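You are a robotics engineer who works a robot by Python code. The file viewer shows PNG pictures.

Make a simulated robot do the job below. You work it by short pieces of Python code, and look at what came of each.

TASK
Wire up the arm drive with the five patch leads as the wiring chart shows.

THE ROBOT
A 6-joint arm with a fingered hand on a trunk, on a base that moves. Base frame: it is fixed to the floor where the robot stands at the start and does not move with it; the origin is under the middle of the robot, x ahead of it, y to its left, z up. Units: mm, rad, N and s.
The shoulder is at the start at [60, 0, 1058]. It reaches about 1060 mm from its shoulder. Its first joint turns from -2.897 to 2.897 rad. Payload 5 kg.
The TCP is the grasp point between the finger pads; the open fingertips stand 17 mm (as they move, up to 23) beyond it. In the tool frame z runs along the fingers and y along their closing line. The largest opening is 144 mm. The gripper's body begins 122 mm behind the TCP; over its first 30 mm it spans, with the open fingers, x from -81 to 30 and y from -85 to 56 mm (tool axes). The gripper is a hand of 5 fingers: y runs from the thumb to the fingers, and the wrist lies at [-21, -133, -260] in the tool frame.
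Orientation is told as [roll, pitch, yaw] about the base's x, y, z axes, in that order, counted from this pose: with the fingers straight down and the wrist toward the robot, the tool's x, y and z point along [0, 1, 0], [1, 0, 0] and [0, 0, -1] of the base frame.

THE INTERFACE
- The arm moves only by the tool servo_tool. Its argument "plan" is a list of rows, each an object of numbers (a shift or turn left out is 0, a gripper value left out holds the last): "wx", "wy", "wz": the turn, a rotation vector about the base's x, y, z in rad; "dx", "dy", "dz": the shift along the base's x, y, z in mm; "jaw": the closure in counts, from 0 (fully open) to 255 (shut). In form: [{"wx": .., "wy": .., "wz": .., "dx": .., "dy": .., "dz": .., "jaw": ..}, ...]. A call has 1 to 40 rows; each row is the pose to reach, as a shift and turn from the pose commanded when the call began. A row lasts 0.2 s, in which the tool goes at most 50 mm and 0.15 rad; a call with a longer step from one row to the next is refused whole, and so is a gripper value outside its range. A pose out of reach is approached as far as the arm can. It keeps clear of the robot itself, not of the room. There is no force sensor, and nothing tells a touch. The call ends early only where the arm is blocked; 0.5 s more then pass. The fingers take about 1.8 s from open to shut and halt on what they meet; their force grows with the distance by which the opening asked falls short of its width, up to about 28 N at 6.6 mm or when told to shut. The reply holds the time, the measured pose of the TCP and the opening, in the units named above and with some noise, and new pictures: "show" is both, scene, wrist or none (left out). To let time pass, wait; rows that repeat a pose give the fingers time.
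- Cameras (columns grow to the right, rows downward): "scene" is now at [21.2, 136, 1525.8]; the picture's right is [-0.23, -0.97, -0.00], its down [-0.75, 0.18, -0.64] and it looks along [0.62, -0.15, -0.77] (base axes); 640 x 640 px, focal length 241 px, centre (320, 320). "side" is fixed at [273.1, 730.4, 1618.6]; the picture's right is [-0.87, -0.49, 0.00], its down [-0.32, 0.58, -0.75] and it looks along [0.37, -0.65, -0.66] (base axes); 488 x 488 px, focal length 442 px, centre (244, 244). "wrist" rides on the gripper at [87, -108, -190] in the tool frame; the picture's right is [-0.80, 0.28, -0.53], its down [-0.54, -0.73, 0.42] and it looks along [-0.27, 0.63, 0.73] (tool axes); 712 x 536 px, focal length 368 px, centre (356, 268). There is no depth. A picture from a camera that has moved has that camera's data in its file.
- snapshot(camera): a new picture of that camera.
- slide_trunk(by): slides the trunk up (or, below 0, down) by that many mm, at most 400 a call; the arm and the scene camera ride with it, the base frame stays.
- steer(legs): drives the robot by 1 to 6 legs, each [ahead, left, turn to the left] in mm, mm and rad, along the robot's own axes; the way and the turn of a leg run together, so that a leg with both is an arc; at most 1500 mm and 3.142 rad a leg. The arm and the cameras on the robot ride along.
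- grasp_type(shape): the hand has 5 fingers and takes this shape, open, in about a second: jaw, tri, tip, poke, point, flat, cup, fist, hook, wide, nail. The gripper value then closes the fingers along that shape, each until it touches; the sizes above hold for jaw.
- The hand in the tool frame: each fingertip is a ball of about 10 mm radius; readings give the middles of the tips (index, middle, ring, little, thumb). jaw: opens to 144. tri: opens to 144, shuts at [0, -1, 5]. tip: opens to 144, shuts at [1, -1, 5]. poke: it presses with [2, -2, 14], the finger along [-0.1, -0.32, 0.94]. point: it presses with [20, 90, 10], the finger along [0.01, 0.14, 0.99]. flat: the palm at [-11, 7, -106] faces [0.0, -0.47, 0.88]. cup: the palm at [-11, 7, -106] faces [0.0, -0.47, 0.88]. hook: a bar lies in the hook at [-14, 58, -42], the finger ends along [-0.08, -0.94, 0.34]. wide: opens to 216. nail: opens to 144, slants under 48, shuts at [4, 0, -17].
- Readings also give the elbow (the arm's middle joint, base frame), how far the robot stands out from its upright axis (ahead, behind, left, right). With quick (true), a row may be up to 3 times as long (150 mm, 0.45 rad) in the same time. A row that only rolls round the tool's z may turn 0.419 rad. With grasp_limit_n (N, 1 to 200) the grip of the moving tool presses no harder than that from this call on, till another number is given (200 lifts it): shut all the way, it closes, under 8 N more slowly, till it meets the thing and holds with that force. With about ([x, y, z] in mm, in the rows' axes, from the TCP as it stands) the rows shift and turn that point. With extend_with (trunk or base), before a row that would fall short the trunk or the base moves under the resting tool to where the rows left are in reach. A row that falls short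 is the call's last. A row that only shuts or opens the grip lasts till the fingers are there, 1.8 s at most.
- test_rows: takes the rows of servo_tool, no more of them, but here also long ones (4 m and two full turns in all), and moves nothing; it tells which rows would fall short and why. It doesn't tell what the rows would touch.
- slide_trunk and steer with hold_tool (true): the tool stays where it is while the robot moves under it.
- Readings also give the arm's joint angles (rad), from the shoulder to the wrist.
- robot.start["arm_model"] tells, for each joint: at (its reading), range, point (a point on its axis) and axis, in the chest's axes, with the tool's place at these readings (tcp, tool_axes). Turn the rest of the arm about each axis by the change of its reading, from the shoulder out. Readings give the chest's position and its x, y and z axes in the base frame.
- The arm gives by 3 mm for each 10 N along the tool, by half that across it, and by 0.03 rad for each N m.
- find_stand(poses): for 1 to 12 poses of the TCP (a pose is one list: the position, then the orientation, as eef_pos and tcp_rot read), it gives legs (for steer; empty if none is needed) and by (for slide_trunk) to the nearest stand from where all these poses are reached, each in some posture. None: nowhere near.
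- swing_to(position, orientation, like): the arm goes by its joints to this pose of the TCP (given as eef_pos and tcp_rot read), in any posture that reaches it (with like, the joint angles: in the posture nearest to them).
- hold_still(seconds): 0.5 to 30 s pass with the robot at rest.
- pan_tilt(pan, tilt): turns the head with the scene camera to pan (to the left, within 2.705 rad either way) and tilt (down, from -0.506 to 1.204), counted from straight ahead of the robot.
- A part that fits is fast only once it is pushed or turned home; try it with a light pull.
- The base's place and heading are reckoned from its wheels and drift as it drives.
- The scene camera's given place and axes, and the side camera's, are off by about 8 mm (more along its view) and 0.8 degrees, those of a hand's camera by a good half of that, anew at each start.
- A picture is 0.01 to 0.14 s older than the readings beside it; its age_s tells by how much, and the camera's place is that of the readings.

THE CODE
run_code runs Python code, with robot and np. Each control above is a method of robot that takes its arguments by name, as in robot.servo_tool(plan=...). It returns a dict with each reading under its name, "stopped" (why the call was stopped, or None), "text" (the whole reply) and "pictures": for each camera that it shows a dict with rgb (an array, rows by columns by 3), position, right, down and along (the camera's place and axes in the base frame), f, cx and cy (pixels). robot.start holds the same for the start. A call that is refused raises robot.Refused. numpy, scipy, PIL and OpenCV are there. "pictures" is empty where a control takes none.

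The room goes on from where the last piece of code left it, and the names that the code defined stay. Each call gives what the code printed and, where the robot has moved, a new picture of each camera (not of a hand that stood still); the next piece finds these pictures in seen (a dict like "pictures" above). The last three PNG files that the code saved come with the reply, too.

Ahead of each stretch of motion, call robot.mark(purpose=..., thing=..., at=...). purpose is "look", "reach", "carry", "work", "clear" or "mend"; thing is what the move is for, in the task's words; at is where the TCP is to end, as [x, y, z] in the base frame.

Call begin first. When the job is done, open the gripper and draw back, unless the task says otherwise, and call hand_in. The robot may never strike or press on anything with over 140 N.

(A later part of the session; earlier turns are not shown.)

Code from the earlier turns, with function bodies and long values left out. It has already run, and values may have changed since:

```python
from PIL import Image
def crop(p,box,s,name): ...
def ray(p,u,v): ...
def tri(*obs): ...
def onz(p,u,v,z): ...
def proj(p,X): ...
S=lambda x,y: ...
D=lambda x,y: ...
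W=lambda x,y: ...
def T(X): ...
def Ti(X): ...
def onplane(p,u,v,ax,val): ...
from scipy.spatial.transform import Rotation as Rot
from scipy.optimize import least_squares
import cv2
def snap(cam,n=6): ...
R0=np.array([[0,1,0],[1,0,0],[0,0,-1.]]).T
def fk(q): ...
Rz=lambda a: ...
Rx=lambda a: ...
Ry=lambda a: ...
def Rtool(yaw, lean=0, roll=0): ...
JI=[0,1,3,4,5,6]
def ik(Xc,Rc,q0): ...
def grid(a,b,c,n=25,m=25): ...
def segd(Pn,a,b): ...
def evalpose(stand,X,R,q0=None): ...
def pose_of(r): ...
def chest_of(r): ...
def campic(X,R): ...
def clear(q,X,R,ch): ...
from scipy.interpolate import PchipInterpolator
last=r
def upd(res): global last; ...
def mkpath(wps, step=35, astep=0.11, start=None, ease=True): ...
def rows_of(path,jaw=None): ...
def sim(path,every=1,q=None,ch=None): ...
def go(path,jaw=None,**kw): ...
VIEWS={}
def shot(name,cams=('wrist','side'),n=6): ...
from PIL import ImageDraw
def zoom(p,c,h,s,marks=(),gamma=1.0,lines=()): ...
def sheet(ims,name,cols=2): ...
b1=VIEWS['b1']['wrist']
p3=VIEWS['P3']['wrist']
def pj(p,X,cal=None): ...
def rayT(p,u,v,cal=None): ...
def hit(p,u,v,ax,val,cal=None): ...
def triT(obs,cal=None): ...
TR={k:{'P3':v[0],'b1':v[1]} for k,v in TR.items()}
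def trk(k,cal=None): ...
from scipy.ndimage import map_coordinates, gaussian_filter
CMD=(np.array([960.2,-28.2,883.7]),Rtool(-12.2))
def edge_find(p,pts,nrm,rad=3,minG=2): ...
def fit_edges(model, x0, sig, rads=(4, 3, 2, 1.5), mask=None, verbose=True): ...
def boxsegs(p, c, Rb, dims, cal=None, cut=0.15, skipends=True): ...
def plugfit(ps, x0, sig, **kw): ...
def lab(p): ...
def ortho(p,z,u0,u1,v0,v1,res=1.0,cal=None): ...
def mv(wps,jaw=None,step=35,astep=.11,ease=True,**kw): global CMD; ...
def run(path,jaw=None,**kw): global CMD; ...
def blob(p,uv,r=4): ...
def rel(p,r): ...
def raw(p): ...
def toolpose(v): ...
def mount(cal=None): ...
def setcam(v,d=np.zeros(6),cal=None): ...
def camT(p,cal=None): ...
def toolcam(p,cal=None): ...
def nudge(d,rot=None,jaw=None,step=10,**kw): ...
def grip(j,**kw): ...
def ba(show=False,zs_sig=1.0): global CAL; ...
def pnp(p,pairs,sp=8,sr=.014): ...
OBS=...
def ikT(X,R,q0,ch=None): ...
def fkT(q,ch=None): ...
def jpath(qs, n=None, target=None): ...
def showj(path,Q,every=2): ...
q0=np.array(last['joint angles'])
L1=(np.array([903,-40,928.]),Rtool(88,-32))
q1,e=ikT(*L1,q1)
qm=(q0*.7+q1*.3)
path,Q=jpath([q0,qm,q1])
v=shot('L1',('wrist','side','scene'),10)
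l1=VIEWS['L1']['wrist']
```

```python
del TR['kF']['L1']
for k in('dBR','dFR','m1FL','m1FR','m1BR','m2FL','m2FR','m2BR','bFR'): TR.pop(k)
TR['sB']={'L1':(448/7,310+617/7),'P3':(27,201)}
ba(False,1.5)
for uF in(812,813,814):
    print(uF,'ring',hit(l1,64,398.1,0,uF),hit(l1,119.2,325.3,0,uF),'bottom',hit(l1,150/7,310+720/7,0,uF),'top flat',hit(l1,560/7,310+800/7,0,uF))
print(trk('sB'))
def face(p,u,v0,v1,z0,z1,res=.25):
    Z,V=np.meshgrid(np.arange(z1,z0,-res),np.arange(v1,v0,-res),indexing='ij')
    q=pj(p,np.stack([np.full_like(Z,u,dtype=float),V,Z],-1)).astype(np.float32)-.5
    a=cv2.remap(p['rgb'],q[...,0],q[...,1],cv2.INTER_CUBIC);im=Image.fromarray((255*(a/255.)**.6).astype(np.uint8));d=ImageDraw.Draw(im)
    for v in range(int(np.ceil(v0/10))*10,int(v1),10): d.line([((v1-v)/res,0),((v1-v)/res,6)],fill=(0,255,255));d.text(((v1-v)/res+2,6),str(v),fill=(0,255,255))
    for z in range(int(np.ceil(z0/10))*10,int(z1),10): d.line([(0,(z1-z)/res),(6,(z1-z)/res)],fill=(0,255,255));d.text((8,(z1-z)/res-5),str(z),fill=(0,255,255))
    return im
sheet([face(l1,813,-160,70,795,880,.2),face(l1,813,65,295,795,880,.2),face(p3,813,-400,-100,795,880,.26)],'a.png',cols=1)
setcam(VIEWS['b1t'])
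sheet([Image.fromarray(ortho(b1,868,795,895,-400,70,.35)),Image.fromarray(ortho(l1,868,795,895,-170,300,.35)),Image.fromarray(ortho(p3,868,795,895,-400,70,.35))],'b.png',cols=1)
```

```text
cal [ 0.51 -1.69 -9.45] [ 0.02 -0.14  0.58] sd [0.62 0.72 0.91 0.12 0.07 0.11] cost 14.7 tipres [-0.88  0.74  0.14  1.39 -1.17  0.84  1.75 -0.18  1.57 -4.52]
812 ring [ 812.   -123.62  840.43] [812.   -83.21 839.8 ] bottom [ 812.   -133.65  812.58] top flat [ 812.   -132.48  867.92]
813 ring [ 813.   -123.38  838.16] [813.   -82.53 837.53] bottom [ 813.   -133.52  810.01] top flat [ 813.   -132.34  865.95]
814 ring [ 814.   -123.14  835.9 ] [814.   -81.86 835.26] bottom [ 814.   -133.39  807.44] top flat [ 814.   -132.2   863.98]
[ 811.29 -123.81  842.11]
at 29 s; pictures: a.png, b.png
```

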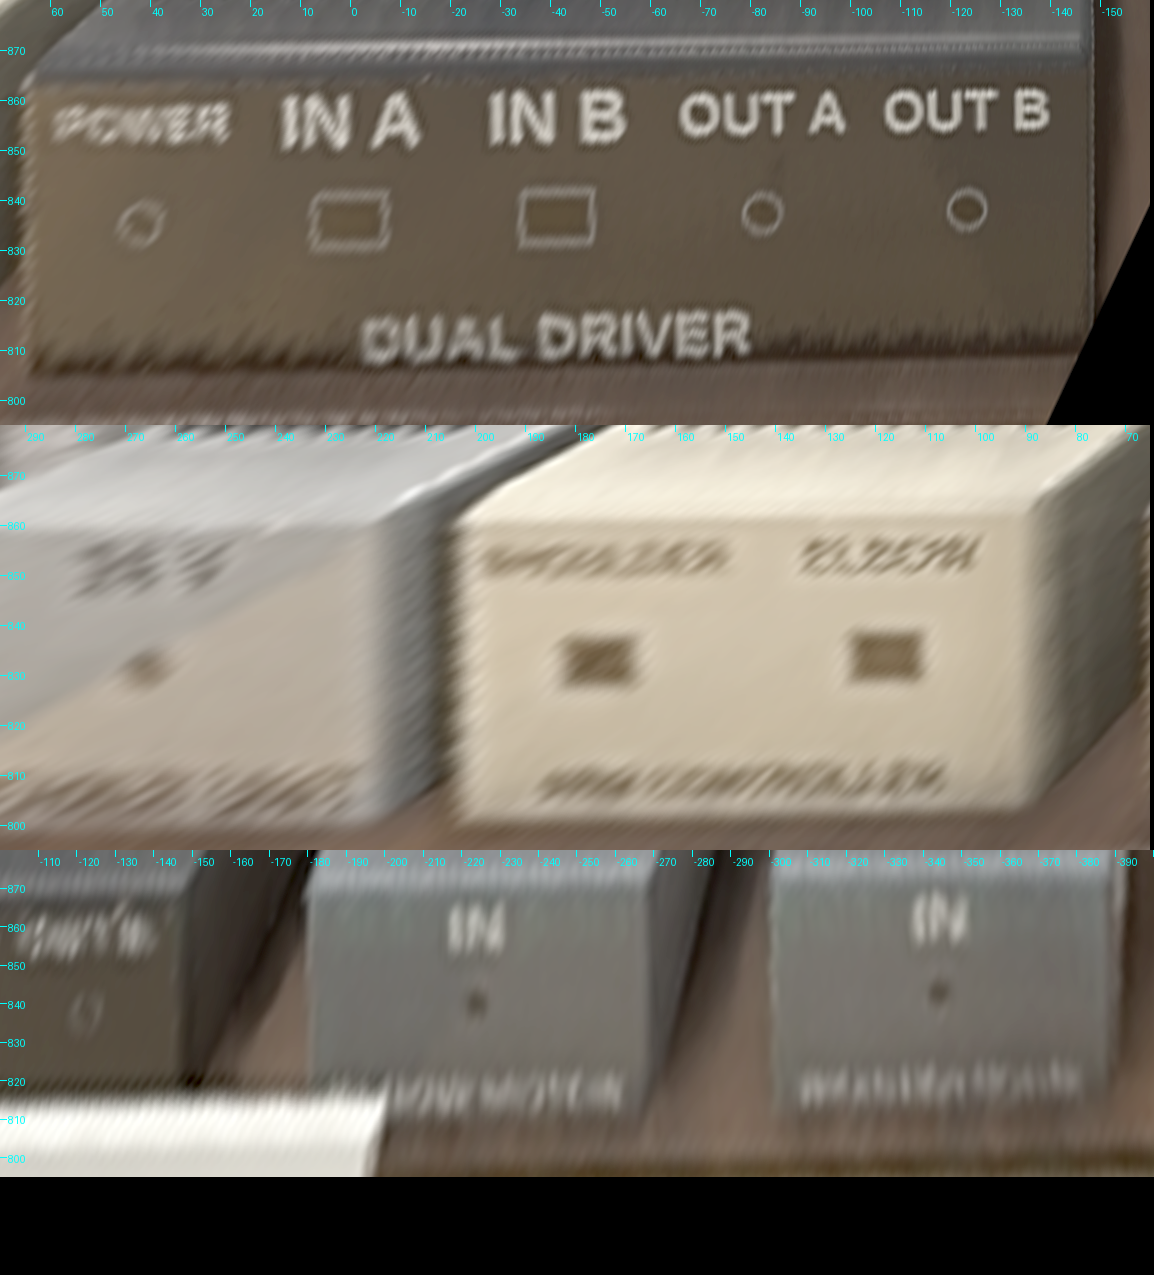

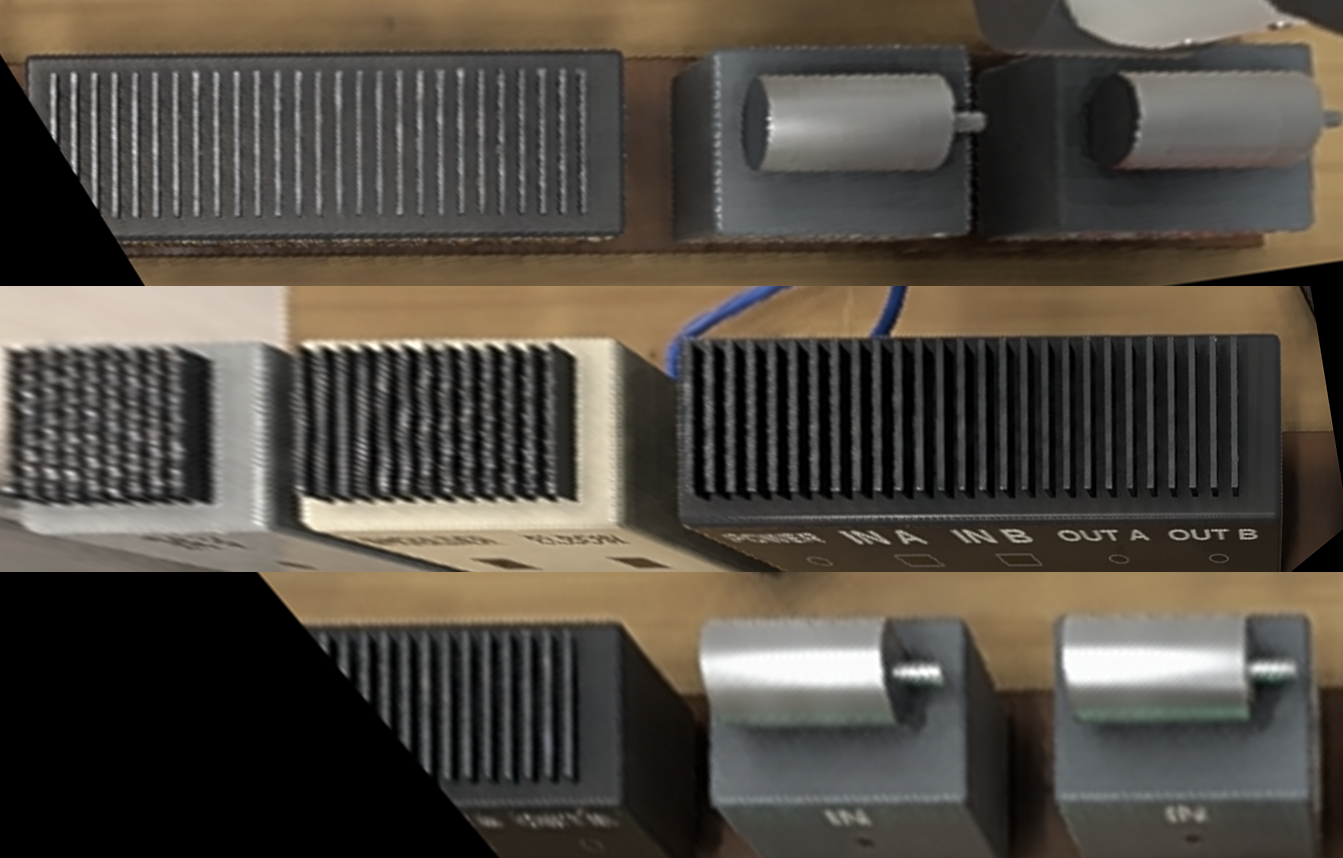

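```python
CMDq=np.array(last['joint angles'])
OBS['rib1']=np.r_[grid((710,30,800),(652,30,1045),(600,30,800)),grid((710,-228,800),(652,-228,1045),(600,-228,800))]
def pjpose(X,R,pts):
    cp,cr=mount();return pj(dict(CM=(np.array(X)+R@cp,R@cr),f=368.3,cx=356,cy=268),pts)
L2=(np.array([835,-335,935.]),Rtool(90,-25,0))
print(pjpose(*L2,[[814,-344,840],[813,-224,840],[812,-124,840],[750,-34,800],[788,-72,800]]))
path=mkpath([((885,-130,955),Rtool(88,-26)),((868,-250,955),Rtool(89,-22)),L2],step=30,start=CMD);sim(path)
for roll in(10,15,20):
    R=Rtool(90,4,roll);X=np.array([783,-344,848]);q,e=ikT(X,R,[.6,.8,0,1.6,-2.2,-1.3,1]);print(roll,q,e,clear(q,X,R,chest_of(last)),X+R@[-21,-133,-260])
```

```text
[[233.85 347.01]
 [294.53 237.38]
 [328.22 176.24]
 [299.46 104.22]
 [306.12 146.21]]
0 [899. -56. 935.] [ 0.1   0.37  2.19 -1.46 -0.79  0.26] 0 {'chart1': (108, 109, 68), 'rib1': (183, 183, 100)}
1 [895. -75. 943.] [ 0.14  0.35  2.18 -1.54 -0.82  0.35] 0 {'chart1': (114, 114, 61), 'rib1': (188, 186, 89)}
2 [891. -97. 950.] [ 0.19  0.34  2.17 -1.63 -0.87  0.43] 0 {'chart1': (122, 121, 54), 'rib1': (195, 189, 81)}
3 [ 886. -124.  955.] [ 0.25  0.34  2.14 -1.7  -0.93  0.51] 0 {'chart1': (128, 126, 49), 'rib1': (204, 190, 80)}
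4 [ 881. -155.  955.] [ 0.32  0.35  2.11 -1.76 -0.99  0.55] 0 {'chart1': (130, 128, 46), 'rib1': (212, 188, 86)}
5 [ 877. -189.  955.] [ 0.39  0.38  2.07 -1.81 -1.06  0.59] 0 {'chart1': (133, 129, 44), 'rib1': (226, 190, 104)}
6 [ 873. -223.  955.] [ 0.46  0.41  2.02 -1.86 -1.12  0.63] 0 {'chart1': (141, 131, 46)}
7 [ 867. -254.  955.] [ 0.52  0.43  1.97 -1.9  -1.18  0.65] 0 {'chart1': (153, 134, 64)}
8 [ 859. -280.  952.] [ 0.57  0.45  1.96 -1.9  -1.22  0.61] 0 {'chart1': (158, 132, 85)}
9 [ 851. -302.  946.] [ 0.62  0.47  1.95 -1.9  -1.24  0.57] 0 {'chart1': (163, 131, 104)}
10 [ 843. -319.  940.] [ 0.67  0.49  1.94 -1.91 -1.26  0.53] 0 {'chart1': (168, 133, 121)}
11 [ 835. -335.  935.] [ 0.7   0.5   1.93 -1.91 -1.27  0.5 ] 0 {'chart2': (154, 122, 164)}
10 [ 0.55  0.7   0.    1.77 -2.38 -1.21  1.08] 4.931611799709798e-13 {'chart1': (150, 173, 122), 'chart2': (92, 91, 144)} [ 823.42 -429.83 1125.  ]
15 [ 0.51  0.66  0.    1.82 -2.47 -1.11  1.11] 5.273688302736552e-13 {'chart1': (143, 162, 105), 'chart2': (115, 114, 157)} [ 823.87 -405.18 1131.4 ]
20 [ 0.47  0.63  0.    1.86 -2.56 -1.02  1.16] 1.9773969607043354e-12 {'chart1': (136, 153, 88)} [ 824.16 -380.05 1135.64]
at 29 s; pictures: none, as the robot has not moved
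```

```python
robot.mark(purpose='carry',thing='blue lead to the shoulder motor IN',at=list(Ti([798,-344,848])))
L2=(np.array([835,-340,938.]),Rtool(90,-26,0))
path=mkpath([((903,-130,945),Rtool(88,-33)),((895,-250,948),Rtool(89,-32)),L2],step=30,start=CMD);sim(path,3)
run(path)
v=shot('L2',('wrist','side','scene'),10);setcam(v)
zoom(v['wrist'],(270,260),(160,200),3.2,gamma=.7).save('a.png')
zoom(v['side'],(170,220),(110,110),5,gamma=.7).save('b.png')
```

```text
0 [903. -56. 932.] [ 0.1   0.38  2.2  -1.41 -0.79  0.2 ] 0 {'chart1': (104, 105, 73), 'rib1': (178, 178, 99)}
3 [ 903. -121.  944.] [ 0.25  0.37  2.18 -1.52 -0.89  0.25] 0 {'chart1': (107, 107, 66), 'rib1': (180, 175, 72)}
6 [ 899. -216.  948.] [ 0.46  0.42  2.07 -1.67 -1.05  0.33] 0 {'chart1': (115, 114, 64), 'rib1': (217, 189, 117)}
9 [ 876. -295.  945.] [ 0.61  0.48  1.96 -1.81 -1.2   0.44] 0 {'chart1': (153, 135, 104)}
12 [ 835. -340.  938.] [ 0.72  0.5   1.93 -1.9  -1.28  0.48] 0 {'chart2': (157, 121, 165)}
t 32.8 stop None X [ 835.6 -338.8  937. ] rpy [-25.6   0.1  89.9] w 15.0 tips [1.2, 16.2, 4.3] [1.8, -12.8, 2.5] q [0.709, 0.503, 0.0, 1.934, -1.904, -1.274, 0.487] chestz 1178.8
   err [ 0.6  1.2 -1. ] [-0.06  0.45 -0.1 ]
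at 38 s; pictures: scene, wrist, side, a.png, b.png
```

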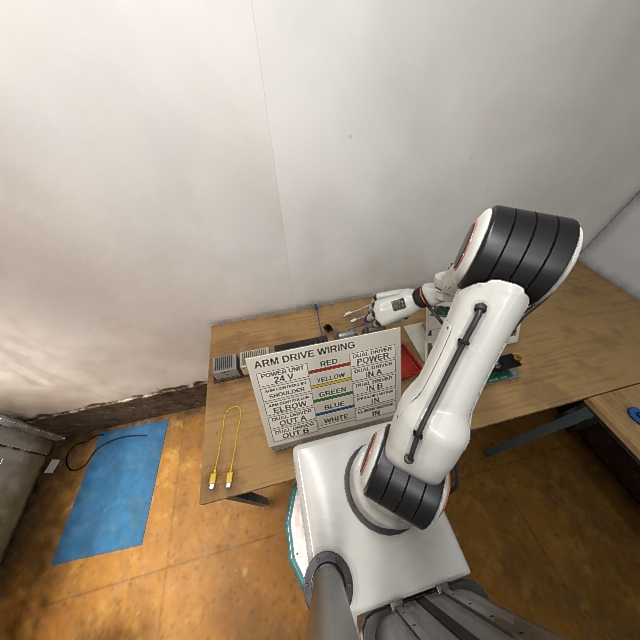

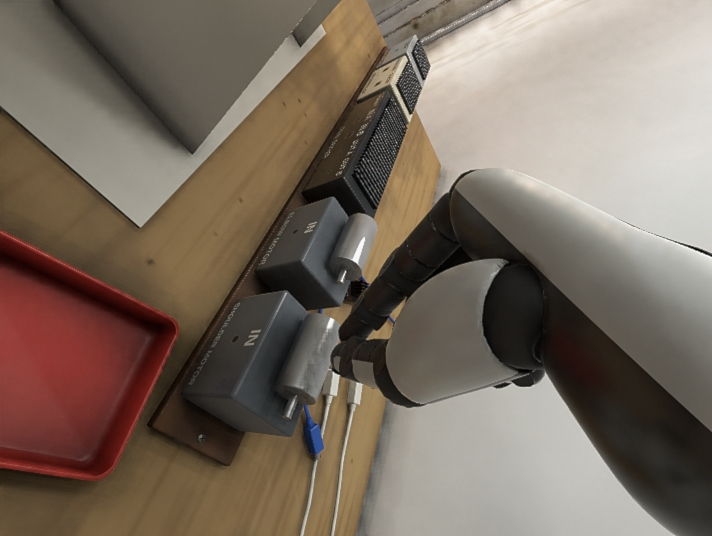

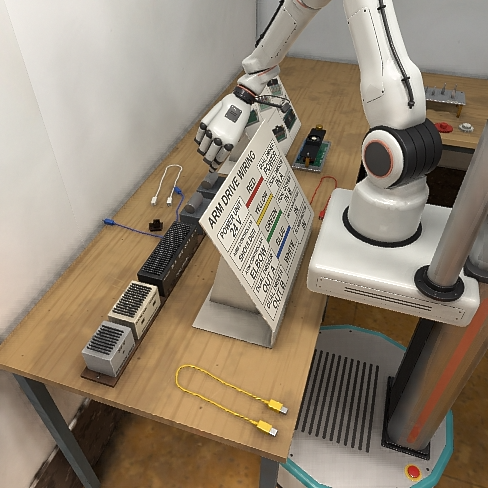

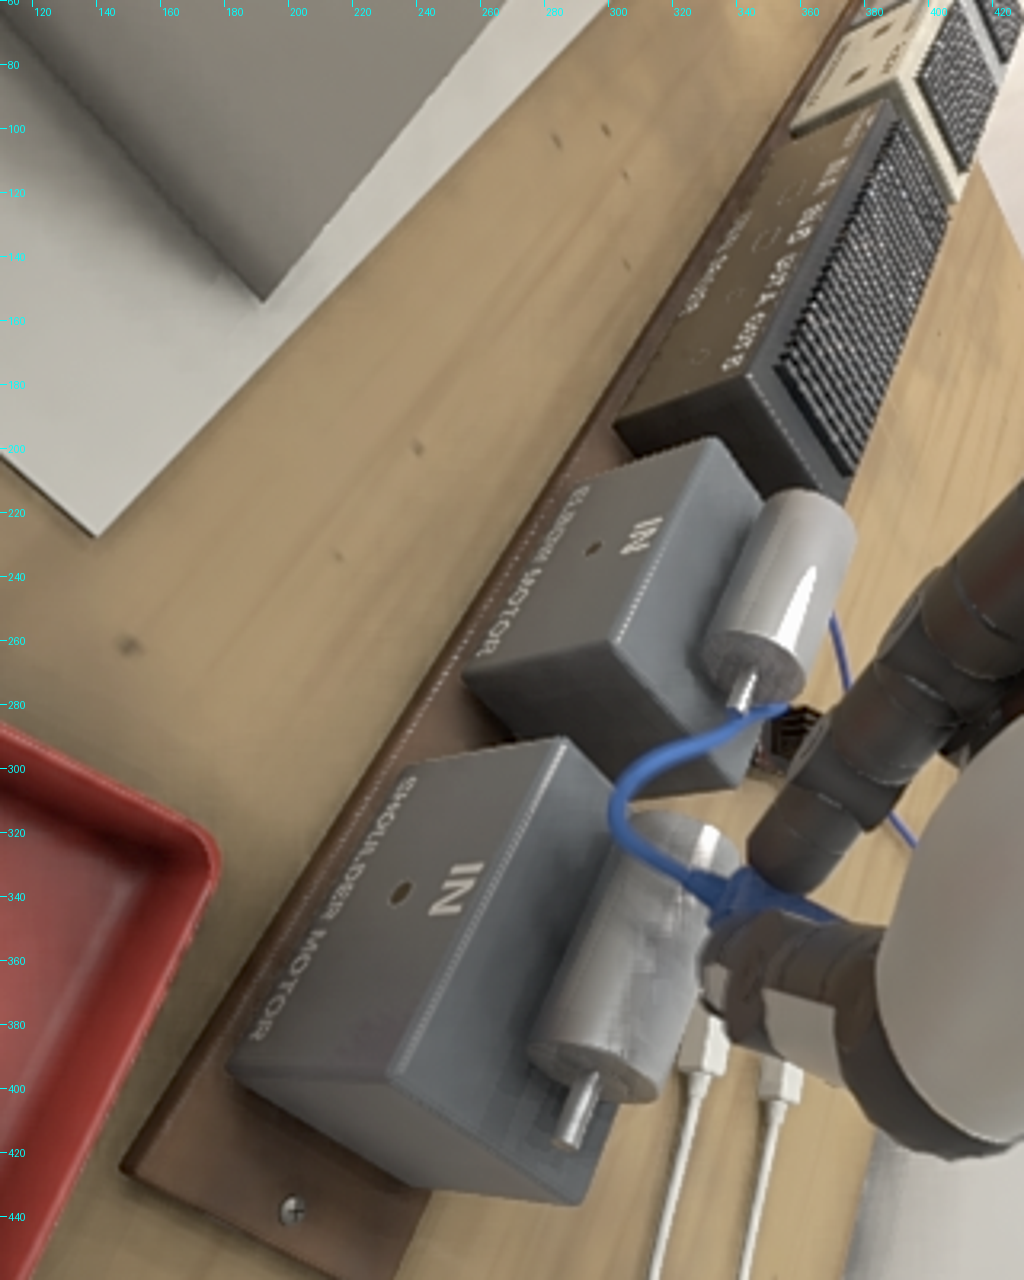

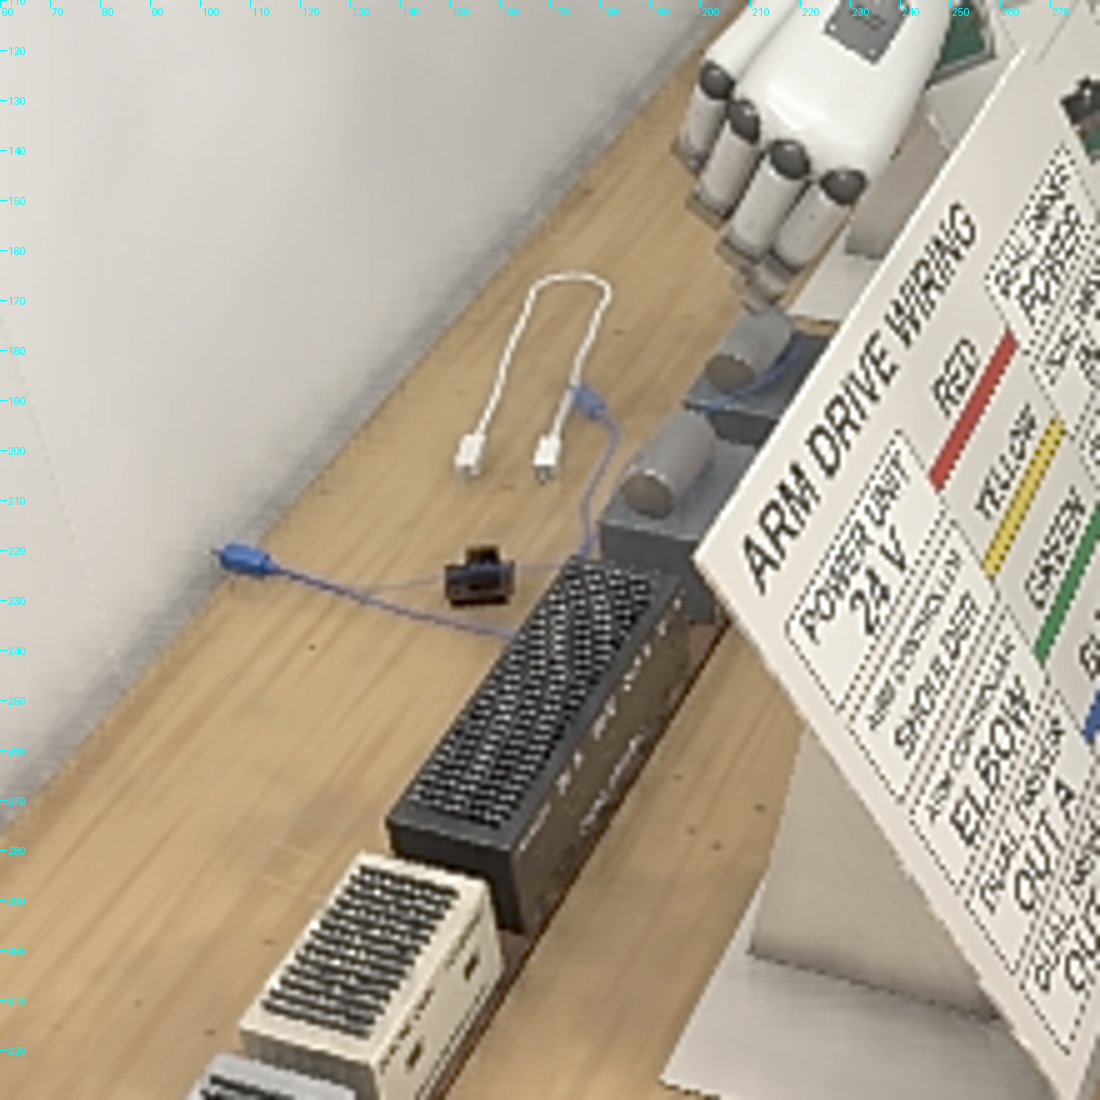

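```python
l2=VIEWS['L2']['wrist']
sheet([zoom(VIEWS['b1']['side'],(156,115),(36,24),9,gamma=.6),zoom(VIEWS['P3']['side'],(302,32),(40,24),8,gamma=.6),zoom(VIEWS['b1t']['side'],(160,122),(40,26),8,gamma=.6),zoom(b1,(365,345),(60,50),5,gamma=.5)],'a.png')
for k in('kH','kI','kJ'): print(k,pj(l2,trk(k)))
for k,uv in {'kK':(150,261.8),'kL':(240.6,200),'kM':(215.6,233.8)}.items():
    q,s=blob(l2,uv,2);X=hit(l2,*q,2,799.7);print(k,q,X,pj(p3,X),blob(p3,pj(p3,X),2))
v=shot('D1',('wrist','side','scene'),8);v['r']=last;setcam(v)
zoom(v['wrist'],(340,400),(90,130),5,gamma=.7).save('b.png')
zoom(v['side'],(150,200),(70,60),8,gamma=.7).save('c.png')
```

```text
Traceback (most recent call last):
  File "code35", line 3, in <module>
    sheet([zoom(VIEWS['b1']['side'],(156,115),(36,24),9,gamma=.6),zoom(VIEWS['P3']['side'],(302,32),(40,24),8,gamma=.6),zoom(VIEWS['b1t']['side'],(160,122),(40,26),8,gamma=.6),zoom(b1,(365,345),(60,50),5,gamma=.5)],'a.png')
                                                                                                                             ~~~~~~~~~~~~^^^^^^^^
KeyError: 'side'
at 38 s; pictures: none, as the robot has not moved
```

```python
sheet([zoom(VIEWS['b1']['side'],(156,115),(36,24),9,gamma=.6),zoom(VIEWS['P3']['side'],(302,32),(40,24),8,gamma=.6),zoom(VIEWS['b2']['side'],(122,230),(30,22),10,gamma=.6),zoom(b1,(365,345),(60,50),5,gamma=.5)],'a.png')
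for k in('kH','kI','kJ'): print(k,pj(l2,trk(k)))
for k,uv in {'kK':(150,261.8),'kL':(240.6,200),'kM':(215.6,233.8)}.items():
    q,s=blob(l2,uv,2);X=hit(l2,*q,2,799.7);print(k,q,X,pj(p3,X),blob(p3,pj(p3,X),2))
v=shot('D1',('wrist','side','scene'),8);v['r']=last;setcam(v)
zoom(v['wrist'],(340,400),(90,130),5,gamma=.7).save('b.png')
zoom(v['side'],(150,200),(70,60),8,gamma=.7).save('c.png')
```

```text
kH [298.53 101.32]
kI [305.26 115.11]
kJ [305.35 143.14]
kK (np.float64(150.3911259909763), np.float64(262.0660750891554)) [ 742.86 -318.58  799.7 ] [122.18 316.01] ((np.float64(123.36945502558268), np.float64(316.7395799277696)), np.float64(0.2273537847824736))
kL (np.float64(240.75792719358236), np.float64(200.42959863468263)) [ 768.32 -211.57  799.7 ] [ 66.04 267.31] ((np.float64(67.00911919367917), np.float64(269.0737738459036)), np.float64(0.22691204901973006))
kM (np.float64(215.5841257070963), np.float64(234.02121261489341)) [ 768.83 -259.54  799.7 ] [ 97.08 283.6 ] ((np.float64(98.23921287014943), np.float64(284.63968886324096)), np.float64(0.07424050127004733))
at 38 s; pictures: a.png, b.png, c.png
```

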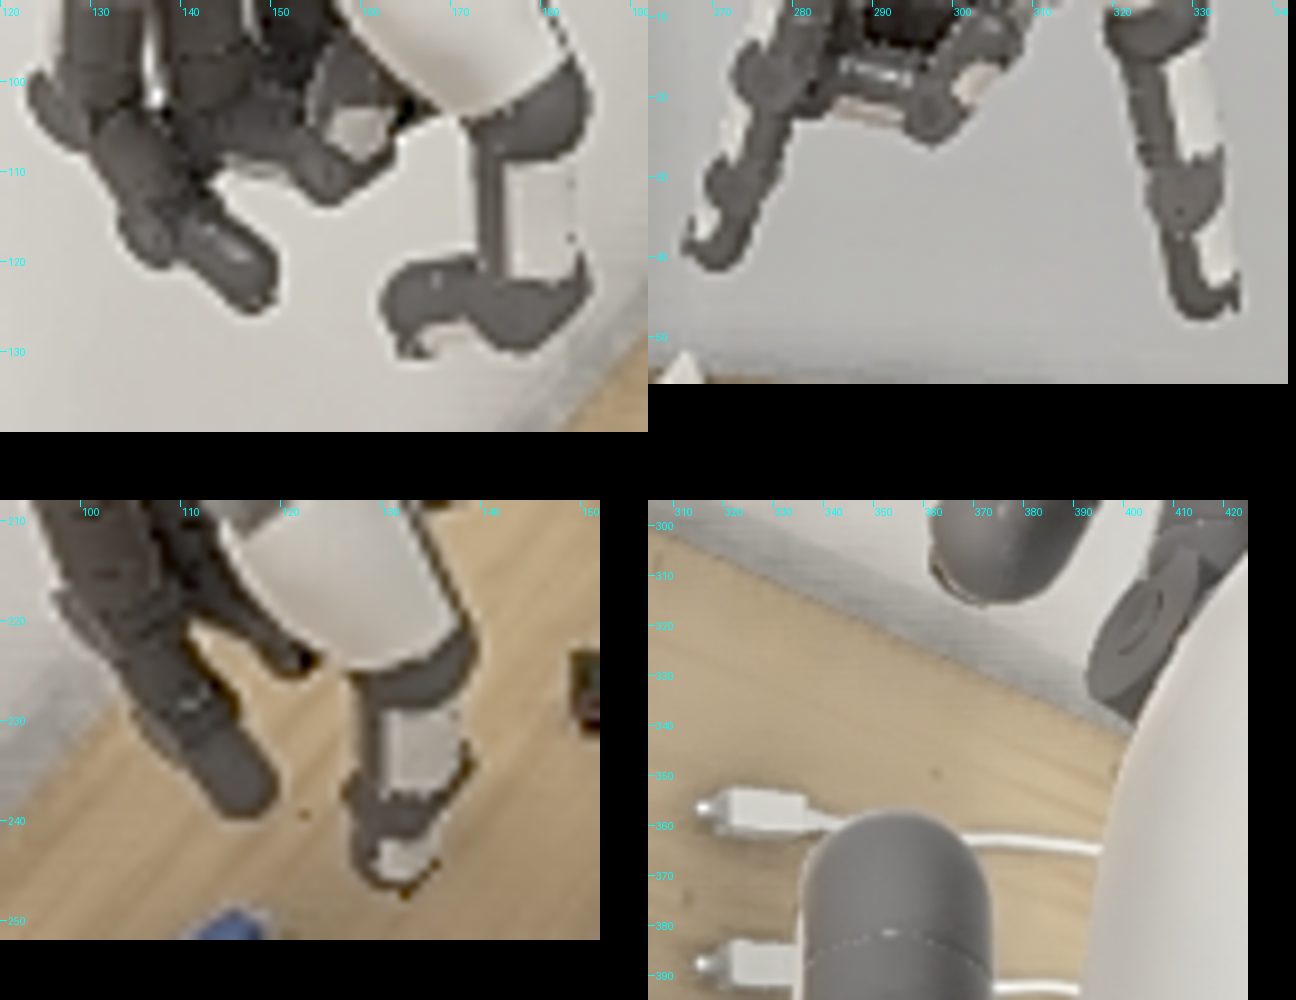

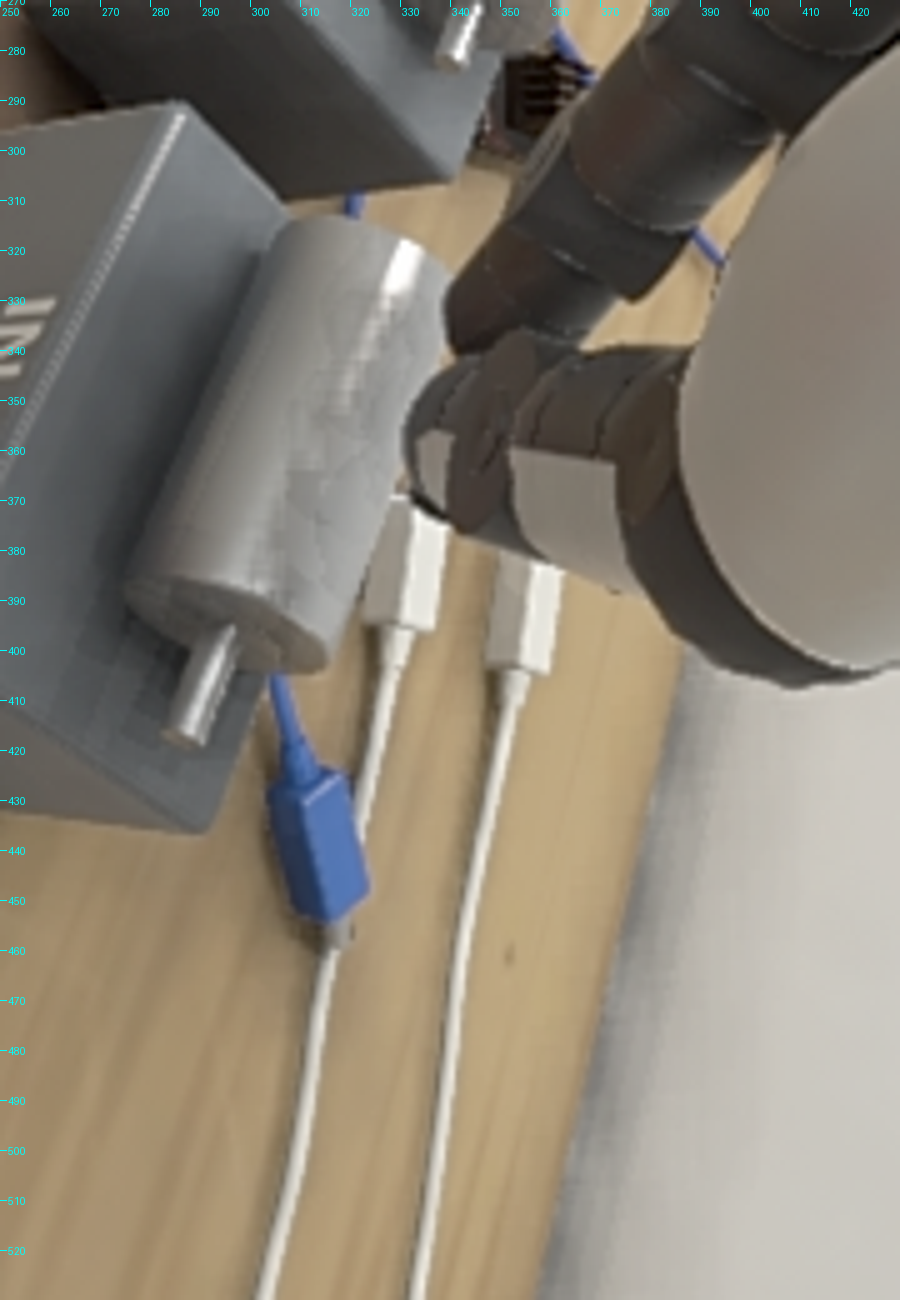

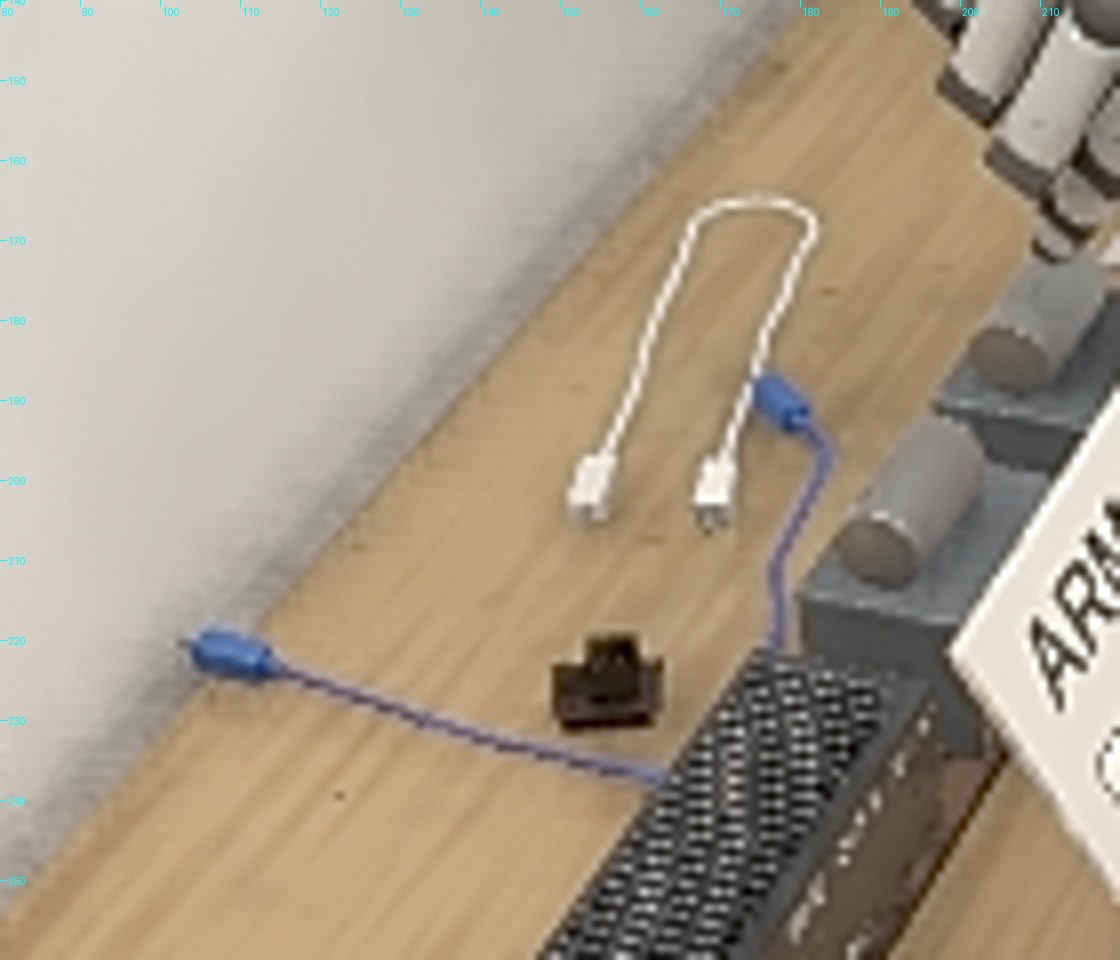

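```python
for k,uv in {'kH':(298.8,100.6),'kI':(305.3,114.6),'kJ':(305.8,142.6),'kK':(150.4,262),'kM':(215.6,234),'kL':(240.7,200.4),'kE':(351.8,461)}.items():
    TR.setdefault(k,{})['L2']=blob(l2,uv,1)[0]
TR['kK']['P3']=(123.4,316.7);TR['kM']['P3']=(98.2,284.6);del TR['kL']
def dark(p,uv,r=5):
    g=p['rgb'].astype(float).mean(2);x,y=int(uv[0]),int(uv[1]);s=g[y-r:y+r+1,x-r:x+r+1];bg=np.median(np.r_[s[0],s[-1],s[:,0],s[:,-1]])
    w_=np.clip(bg-s-.25*(bg-s.min()),0,None);J,I=np.mgrid[-r:r+1,-r:r+1];return (x+.5+(w_*I).sum()/w_.sum(),y+.5+(w_*J).sum()/w_.sum())
TR['sM2']={'L2':dark(l2,(235.2,339),6),'P3':dark(p3,(168.8,279.8),4)}
TR['sM1']={'L2':dark(l2,(295,231.3),5),'P3':dark(p3,(95.4,238.8),4)}
TR['sB']['L2']=(110+699/3.2,60+355/3.2);del TR['sB']['P3']
TR['sA']={'L1':(119.2,325.3),'L2':(110+734/3.2,60+294/3.2)}
TR['sEl']={'L1':dark(l1,(266,131.3),9),'L2':dark(l2,(377.7,83.6),4)}
TR['sSh']={'L1':dark(l1,(289.4,100.3),8),'L2':dark(l2,(385.8,69.7),4)}
TR['foot1']={'L2':(110+98/3.2,60+538/3.2),'P3':(104.6,323.4)}
TR['screw']={'L2':(110+292/3.2,60+1209/3.2),'P3':(210,290.6)}
ba(True,100)
```

```text
cal [ 0.07 -1.99 -9.81] [-0.03 -0.1   0.62] sd [0.64 0.66 0.94 0.1  0.06 0.09] cost 25.5 tipres [-0.47  0.78  0.44  1.44 -0.87  0.92  2.61 -0.38  2.43 -4.7 ]
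L1 [ 0.26 -0.22  0.46] [ 0.01 -0.03 -0.01]
L2 [-0.05 -0.82 -0.44] [ 0.02  0.01 -0.01]
P3 [0.22 0.53 0.24] [ 0.02  0.   -0.01]
b1 [-0.29  0.36 -0.56] [ 0.03  0.02 -0.  ]
b2 [ 0.09 -0.09 -0.24] [-0.02 -0.    0.06]
b3 [-0.28  0.19  0.44] [ 0.   -0.   -0.03]
b4 [-0.45 -0.21 -0.08] [ 0.   -0.   -0.01]
b8 [0.28 0.16 0.05] [-0.    0.    0.01]
b9 [0.23 0.11 0.14] [ 0. -0. -0.]
b1tip [1004.4  -56.5  807.1] [0.0, 0.3, 0.5, 0.2]
b2tip [958.9 -41.6 806.1] [0.0, 0.0]
w1tip [1011.8 -263.3  806.6] [0.1, 0.1]
w2tip [ 965.8 -275.1  805.8] [0.1, 0.1]
kA [1023.1 -101.2  799.5] [0.1, 0.1, 0.2, 0.2]
kB [1025.6 -217.3  800.2] [0.1, 0.1]
kC [1088.6 -229.3  800.4] [0.0, 0.0]
kD [ 985.  -268.5  800.5] [0.0, 0.0]
kE [1058.3 -349.1  800.1] [0.1, 0.1, 0.2]
foot2 [ 893.5 -501.8  801.4] [0.3, 0.3]
kF [931.7  96.2 800. ] [0.1, 0.2, 0.2, 0.3, 0.2, 0.0]
kG [969.6 149.9 799.6] [0.2, 0.1, 0.2, 0.2, 0.1, 0.1]
kH [749.8 -33.7 800. ] [0.1, 0.4, 0.1]
kI [766.5 -38.7 799.7] [0.1, 0.4, 0.1]
kJ [788.  -71.6 800. ] [0.1, 0.3, 0.2]
sB [ 810.7 -123.4  841.9] [0.3, 0.1]
kK [ 742.2 -320.1  800.6] [0.2, 0.1]
kM [ 768.  -261.2  800.4] [0.1, 0.0]
sM2 [ 813.7 -343.2  840.9] [0.1, 0.0]
sM1 [ 811.9 -223.9  842.5] [0.0, 0.0]
sA [810.5 -83.5 842.1] [0.1, 0.0]
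sEl [809.3 108.2 841.9] [0.4, 0.2]
sSh [806.7 162.6 841. ] [0.8, 0.4]
foot1 [ 720.5 -305.9  802.7] [0.4, 0.2]
screw [ 849.5 -404.8  809.2] [0.4, 0.2]
at 38 s; pictures: none, as the robot has not moved
```

```python
ZT=800.1
SO={'m2':TR['sM2'],'m1':TR['sM1'],'outB':TR['sB'],'outA':TR['sA'],'elbow':TR['sEl'],'shoulder':TR['sSh'],
 'inB':{'L1':tuple(pj(l1,[813,-41.4,836.8]))},'inA':{'L1':tuple(pj(l1,[813,0.2,836.1]))},'power':{'L1':(210+108/7,30+1082/7)},'psu':{'L1':(210+759/7,30+223/7)}}
ks=list(SO)
def f(x):
    return np.concatenate([(pj(VIEWS[n]['wrist'],[x[0]+x[1]*x[3+i],x[3+i],x[2]])-uv) for i,k in enumerate(ks) for n,uv in SO[k].items()])
s=least_squares(f,[810,-.008,842,-343,-224,-123,-83,108,163,-43,-3,37,255]);print(s.x[:3],s.x[1]*57.3,s.fun)
SOCK={k:np.array([s.x[0]+s.x[1]*s.x[3+i],s.x[3+i],s.x[2]]) for i,k in enumerate(ks)};print(SOCK)
PSI=-np.degrees(s.x[1])
def woodmask(p):
    a=cv2.GaussianBlur(p['rgb'].astype(np.float32),(0,0),1.0);s_=a.sum(2)+1;r_,g_,b_=a[...,0]/s_,a[...,1]/s_,a[...,2]/s_
    return (r_>.385)&(r_<.52)&(g_>.305)&(g_<.36)&(b_<.285)&(s_>150)
def knots(p,thr=.045):
    g=np.log(p['rgb'].astype(float).mean(2)+5);d=gaussian_filter(g,3.5)-gaussian_filter(g,.9)
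    m=cv2.erode(woodmask(p).astype(np.uint8),np.ones((17,17),np.uint8))>0;m[:7]=m[-7:]=False;m[:,:7]=m[:,-7:]=False
    mx=(d==cv2.dilate(d,np.ones((9,9))))&(d>thr)&m;out=[]
    for y,x in zip(*np.nonzero(mx)):
        q,s_=blob(p,(x+.5,y+.5),0);X=hit(p,*q,2,ZT)
        if 445<X[0]<1095 and -1100<X[1]<320: out.append((X,np.array(q),s_,np.linalg.norm(X-camT(p)[0])))
    return out
KN=[]
def addknots(n):
    for X,q,s_,d in knots(VIEWS[n]['wrist']):
        for k in KN:
            if np.linalg.norm(k['X']-X)<4: 
                k['obs'][n]=(X,d,q);w_=np.array([1/o[1]**2 for o in k['obs'].values()]);k['X']=w_@np.array([o[0] for o in k['obs'].values()])/w_.sum();break
        else: KN.append({'X':X,'obs':{n:(X,d,q)}})
for n in('b1','b2','b3','b9','P3','L1','L2'): addknots(n)
for k in KN: print(k['X'][:2].round(1),list(k['obs']),np.round([np.linalg.norm(o[0]-k['X']) for o in k['obs'].values()],1))
```

```text
[809.85  -0.01 841.99] -0.5530053637802221 [ 0.27  0.06  0.11  0.12 -0.19  0.02 -0.16  0.03  0.32  0.2   0.27  0.32
  0.06  0.01  0.02  0.11 -0.15  0.   -0.29 -0.43  1.25  0.74  1.2   1.08
 -0.58 -0.44 -0.63 -0.47 -0.2  -0.15 -0.64 -0.48]
{'m2': array([ 813.16, -343.59,  841.99]), 'm1': array([ 812.01, -223.65,  841.99]), 'outB': array([ 811.04, -123.43,  841.99]), 'outA': array([810.65, -83.49, 841.99]), 'elbow': array([808.81, 107.85, 841.99]), 'shoulder': array([808.28, 162.42, 841.99]), 'inB': array([810.27, -43.97, 841.99]), 'inA': array([809.89,  -3.92, 841.99]), 'power': array([809.5 ,  36.14, 841.99]), 'psu': array([807.48, 245.06, 841.99])}
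[1082.9   14.7] ['b1'] [0.]
[1057.4   33. ] ['b1'] [0.]
[1083.4   -9. ] ['b1'] [0.]
[1048.9  -68.4] ['b1', 'P3'] [0.3 0.6]
[1048.9 -102.1] ['b1', 'P3', 'L1'] [0.5 2.9 0.5]
[1048.6 -114.3] ['b1'] [0.]
[1030.   -86.5] ['b1', 'P3', 'L1'] [0.4 0.1 0.2]
[1046.3 -150.2] ['b1', 'P3'] [0.4 0.8]
[1022.9 -101.2] ['b1', 'P3', 'L1'] [0.1 2.4 0.5]
[1030.  -118.3] ['b1', 'L1'] [1.1 0.5]
[931.7  96.2] ['b1', 'b2', 'b3', 'b9'] [0.2 0.2 0.1 0. ]
[1030.1 -132. ] ['b1', 'L1'] [0.5 0.2]
[1015.  -110.2] ['b1'] [0.]
[1014.8 -117.3] ['b1', 'P3', 'L1'] [1.6 2.2 1.2]
[1014.9 -129.8] ['b1', 'P3'] [0.5 1.1]
[1015.4 -144.1] ['b1', 'P3'] [0.3 0.6]
[909.8  85.2] ['b1', 'b2'] [1.6 0.4]
[1025.2 -217.5] ['b1', 'P3'] [0.4 0.8]
[ 974.1 -105.7] ['b1', 'P3', 'L1'] [0.4 1.5 0.3]
[ 985.1 -268.4] ['b1', 'b2'] [0.3 0.2]
[ 949.2 -255.5] ['b1'] [0.]
[1072.8 -862. ] ['b1'] [0.]
[ 958.2 -622.8] ['b1'] [0.]
[1025.2 -989.6] ['b1'] [0.]
[ 927.  -662.6] ['b1'] [0.]
[ 949.3 -846. ] ['b1'] [0.]
[ 949.9 -894.5] ['b1'] [0.]
[ 922.2 -761.6] ['b1'] [0.]
[ 960.3 -973.5] ['b1'] [0.]
[787.9 -71.6] ['b1', 'L1', 'L2'] [0.  0.1 0.3]
[  960.2 -1021.5] ['b1'] [0.]
[ 920.5 -826.3] ['b1'] [0.]
[  961.1 -1052.8] ['b1'] [0.]
[ 799.2 -218. ] ['b1'] [0.]
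[766.5 -38.8] ['b1', 'L1', 'L2'] [0.  0.2 0.6]
[997.1 174.2] ['b2', 'b3', 'b9', 'L1'] [0.2 0.2 0.  1.1]
[969.4 149.7] ['b2', 'b3', 'b9', 'L1'] [0.2 0.  0.  0.5]
[989.1 -35.4] ['b2'] [0.]
[927.6 153.9] ['b2', 'b9'] [0.1 0.1]
[ 990.8 -298.2] ['b2'] [0.]
[ 949.3 -294.9] ['b2'] [0.]
[884.   69.9] ['b2'] [0.]
[890.  84.] ['b3', 'b9'] [0.6 0.7]
[998.5 121.7] ['b9'] [0.]
[1017.4   43.5] ['b9'] [0.]
[988.   72.5] ['b9'] [0.]
[979.5  30. ] ['b9'] [0.]
[975.9  15.9] ['b9'] [0.]
[972.1  -1.2] ['b9'] [0.]
[971.7  -5.3] ['b9'] [0.]
[950.   -5.9] ['b9'] [0.]
[ 884.9 -179.1] ['b9'] [0.]
[1029.9 -109.7] ['P3', 'L1'] [0.8 0.2]
[ 973.9 -117.6] ['P3'] [0.]
[1015.6 -153.7] ['P3'] [0.]
[ 949.4 -263.9] ['P3'] [0.]
[ 950.9 -365.7] ['P3'] [0.]
[ 950.7 -383.7] ['P3', 'L2'] [0.8 0.2]
[ 971.6 -419.3] ['P3', 'L2'] [1.7 0.5]
[ 949.8 -401.6] ['P3', 'L2'] [1.4 0.4]
[ 973.4 -468.7] ['P3'] [0.]
[ 973.7 -491.7] ['P3'] [0.]
[ 976.7 -504.7] ['P3'] [0.]
[ 956.1 -479.2] ['P3'] [0.]
[ 768.1 -261. ] ['P3', 'L2'] [0.2 0. ]
[ 742.2 -319.9] ['P3', 'L2'] [0.2 0.1]
[ 656.6 -360.1] ['P3'] [0.]
[ 632.6 -419.7] ['P3'] [0.]
[ 632.7 -435.4] ['P3'] [0.]
[ 631.9 -456.9] ['P3'] [0.]
[ 574.  -328.9] ['P3'] [0.]
[ 574.3 -334.6] ['P3'] [0.]
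[ 631.4 -470.7] ['P3'] [0.]
[ 631.3 -486.9] ['P3'] [0.]
[ 631.1 -497.9] ['P3'] [0.]
[ 613.7 -503.7] ['P3'] [0.]
[ 544.8 -368.1] ['P3'] [0.]
[  786.7 -1085.2] ['P3'] [0.]
[  758.5 -1064. ] ['P3'] [0.]
[ 682.  -859.9] ['P3'] [0.]
[  724.9 -1025.6] ['P3'] [0.]
[  724.9 -1059.7] ['P3'] [0.]
[  725.3 -1076.3] ['P3'] [0.]
[ 690.8 -992.4] ['P3'] [0.]
[  691.8 -1023.7] ['P3'] [0.]
[  691.4 -1048.2] ['P3'] [0.]
[ 641.2 -896.8] ['P3'] [0.]
[  691.3 -1067. ] ['P3'] [0.]
[ 641.6 -923.2] ['P3'] [0.]
[791.3 226.6] ['L1', 'L2'] [0.2 0.5]
[749.7 -33.8] ['L1', 'L2'] [0.1 0.3]
[997.  139.7] ['L1'] [0.]
[1055.7  177. ] ['L1'] [0.]
[1055.5  158.7] ['L1'] [0.]
[1018.7  122.6] ['L1', 'L2'] [0.3 0.7]
[1018.2  106.5] ['L1'] [0.]
[1018.4   89.8] ['L1', 'L2'] [0.6 1.5]
[1017.9   70. ] ['L1'] [0.]
[1050.9  -27. ] ['L1'] [0.]
[1029.8 -123.7] ['L1'] [0.]
[ 889.8 -168.6] ['L1'] [0.]
[1029.8 -140.6] ['L1'] [0.]
[749.6 175. ] ['L2'] [0.]
[739.1 -64.9] ['L2'] [0.]
[ 765.1 -107.8] ['L2'] [0.]
[1017.7  201.8] ['L2'] [0.]
[984.  127.8] ['L2'] [0.]
[ 767.7 -213.2] ['L2'] [0.]
[1018.9   57.5] ['L2'] [0.]
[ 842.2 -424.1] ['L2'] [0.]
[1081.1 -410.1] ['L2'] [0.]
at 38 s; pictures: none, as the robot has not moved
```

```python
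RES=.7;GU=np.arange(1100,440,-RES);GV=np.arange(320,-900,-RES);UU,VV=np.meshgrid(GU,GV,indexing='ij');GP=np.stack([UU,VV,np.full_like(UU,ZT)],-1)
BLOCK=np.zeros(UU.shape,bool)
BLOCK|=(UU>800)&(UU<890)&(VV>-425)&(VV<320);BLOCK|=(UU>520)&(UU<727)&(VV>-313)&(VV<118);BLOCK|=(UU>700)&(UU<900)&(VV<-495)
DEVB=[((808,-392,800),(882,295,876)),((826,-380,870),(868,-185,910))]
def occl(C,Pn):
    m=np.zeros(Pn.shape[:-1],bool)
    for a,b in DEVB:
        d=C-Pn;t1=(np.array(a)-2-Pn)/d;t2=(np.array(b)+2-Pn)/d
        lo=np.minimum(t1,t2).max(-1);hi=np.maximum(t1,t2).min(-1);m|=(hi>np.maximum(lo,0))&(lo<1)
    return m
def obp(p,sl=(slice(None),slice(None))):
    G=GP[sl];C,M=camT(p);d=(G-C)@M;z=np.maximum(d[...,2],1);q=np.stack([p['cx']+p['f']*d[...,0]/z,p['cy']+p['f']*d[...,1]/z],-1).astype(np.float32)-.5
    if 'wm' not in p:
        m=cv2.erode(woodmask(p).astype(np.uint8),np.ones((9,9),np.uint8));m[:3]=m[-3:]=0;m[:,:3]=m[:,-3:]=0
        m=cv2.morphologyEx(m,cv2.MORPH_OPEN,np.ones((9,9),np.uint8));p['wm']=m;p['lg']=np.log(p['rgb'].astype(np.float32).mean(2)+5)
    I=cv2.remap(p['lg'],q[...,0],q[...,1],cv2.INTER_CUBIC);m=(cv2.remap(p['wm'],q[...,0],q[...,1],cv2.INTER_NEAREST)>0)&(d[...,2]>50)&~BLOCK[sl]&~occl(C,G)
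    mf=m.astype(np.float32);gb=lambda a,s:cv2.GaussianBlur(a,(0,0),s/RES)
    bp=gb(I*mf,1.0)/(gb(mf,1.0)+1e-6)-gb(I*mf,3.5)/(gb(mf,3.5)+1e-6);m&=gb(mf,3.5)>.93
    r_=np.linalg.norm(G-C,axis=-1);fp=z**3/p['f']**2/np.abs(C[2]-ZT)   # mm2 per px
    return np.where(m,bp,0),np.where(m&(fp<4),1/fp**2,0)
MOS=[np.zeros(UU.shape),np.zeros(UU.shape)]
def addmos(p):
    b,w_=obp(p);w_=np.minimum(w_,3);MOS[0]+=b*w_;MOS[1]+=w_
def reg(v,extra=None,verbose=True,sp=.9,sr=.0012):
    p=v['wrist'];d=np.zeros(6);setcam(v,d);C,_=camT(p)
    iu=np.nonzero(np.abs(GU-C[0])<380)[0];iv=np.nonzero(np.abs(GV-C[1])<420)[0];sl=(slice(iu[0],iu[-1]),slice(iv[0],iv[-1]))
    ref=(MOS[0]/(MOS[1]+1e-9))[sl];rw=MOS[1][sl];Pr=np.diag(1/np.array([sp]*3+[sr]*3)**2)
    for it in range(6):
        b,w_=obp(p,sl);m=cv2.erode(((w_>0)&(rw>0)).astype(np.uint8),np.ones((3,3),np.uint8))>0;m[1::2]=False;m[:,1::2]=False
        if m.sum()<200: print('reg: no overlap');return d
        gu,gv=np.gradient((b+ref)/2,-RES);g=np.stack([gu[m],gv[m]],-1);Pn=GP[sl][m];e=(b-ref)[m]
        C,_=camT(p);X=v['tp'][0];ray_=Pn-C;J=np.zeros((len(e),6))
        for k in range(6):
            mvv=np.tile(np.eye(3)[k],(len(e),1)) if k<3 else np.cross(np.eye(3)[k-3],Pn-X)
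            sh=mvv[:,:2]-ray_[:,:2]*(mvv[:,2]/ray_[:,2])[:,None];J[:,k]=-(g*sh).sum(1)
        sg=1.48*np.median(np.abs(e));wt=1/(1+(e/(2.5*sg))**2)/sg**2/14*np.minimum(1,np.sqrt(np.minimum(w_[m],rw[m])))
        H=J.T@(J*wt[:,None])+Pr;d=d-np.linalg.solve(H,J.T@(wt*e)+Pr@d);setcam(v,d)
    v['d']=d;v['cov']=np.linalg.inv(H)
    if verbose: print('reg d',d[:3],np.degrees(d[3:]),'sd',np.sqrt(np.diag(v['cov']))[:3],'ncc',np.corrcoef(b[m],ref[m])[0,1].round(2),'n',m.sum(),'TCP',v['tp'][0])
    return d
for n in('b1','P3','L1'): addmos(VIEWS[n]['wrist'])
for n in('b2','b3','b9','L2'):
    v=dict(VIEWS[n]);v['wrist']=dict(v['wrist']);print(n,'BA',VIEWS[n]['tp'][0]);reg(v)
for n in('b2','b3','L2'): addmos(VIEWS[n]['wrist'])
Image.fromarray(np.clip(128+MOS[0]/(MOS[1]+1e-9)*2500,0,255).astype(np.uint8)).save('a.png')
```

```text
b2 BA [960.14 -27.8  883.48]
reg d [-0.21 -0.23  0.15] [-0.03 -0.01  0.08] sd [0.08 0.08 0.15] ncc 0.9 n 15546 TCP [959.84 -27.94 883.87]
b3 BA [967.38 -18.24 817.45]
reg d [-0.07  0.32  0.05] [-0.04  0.   -0.02] sd [0.07 0.07 0.15] ncc 0.88 n 11411 TCP [967.59 -18.1  817.05]
b9 BA [965.15 -17.51 841.96]
reg d [0.17 0.09 0.2 ] [ 0.02 -0.04  0.01] sd [0.07 0.09 0.17] ncc 0.83 n 13858 TCP [965.09 -17.52 842.03]
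L2 BA [ 835.66 -339.83  937.14]
reg d [ 0.09 -0.93 -0.3 ] [0.04 0.01 0.07] sd [0.16 0.15 0.24] ncc 0.92 n 8579 TCP [ 835.81 -339.93  937.28]
at 38 s; pictures: a.png
```

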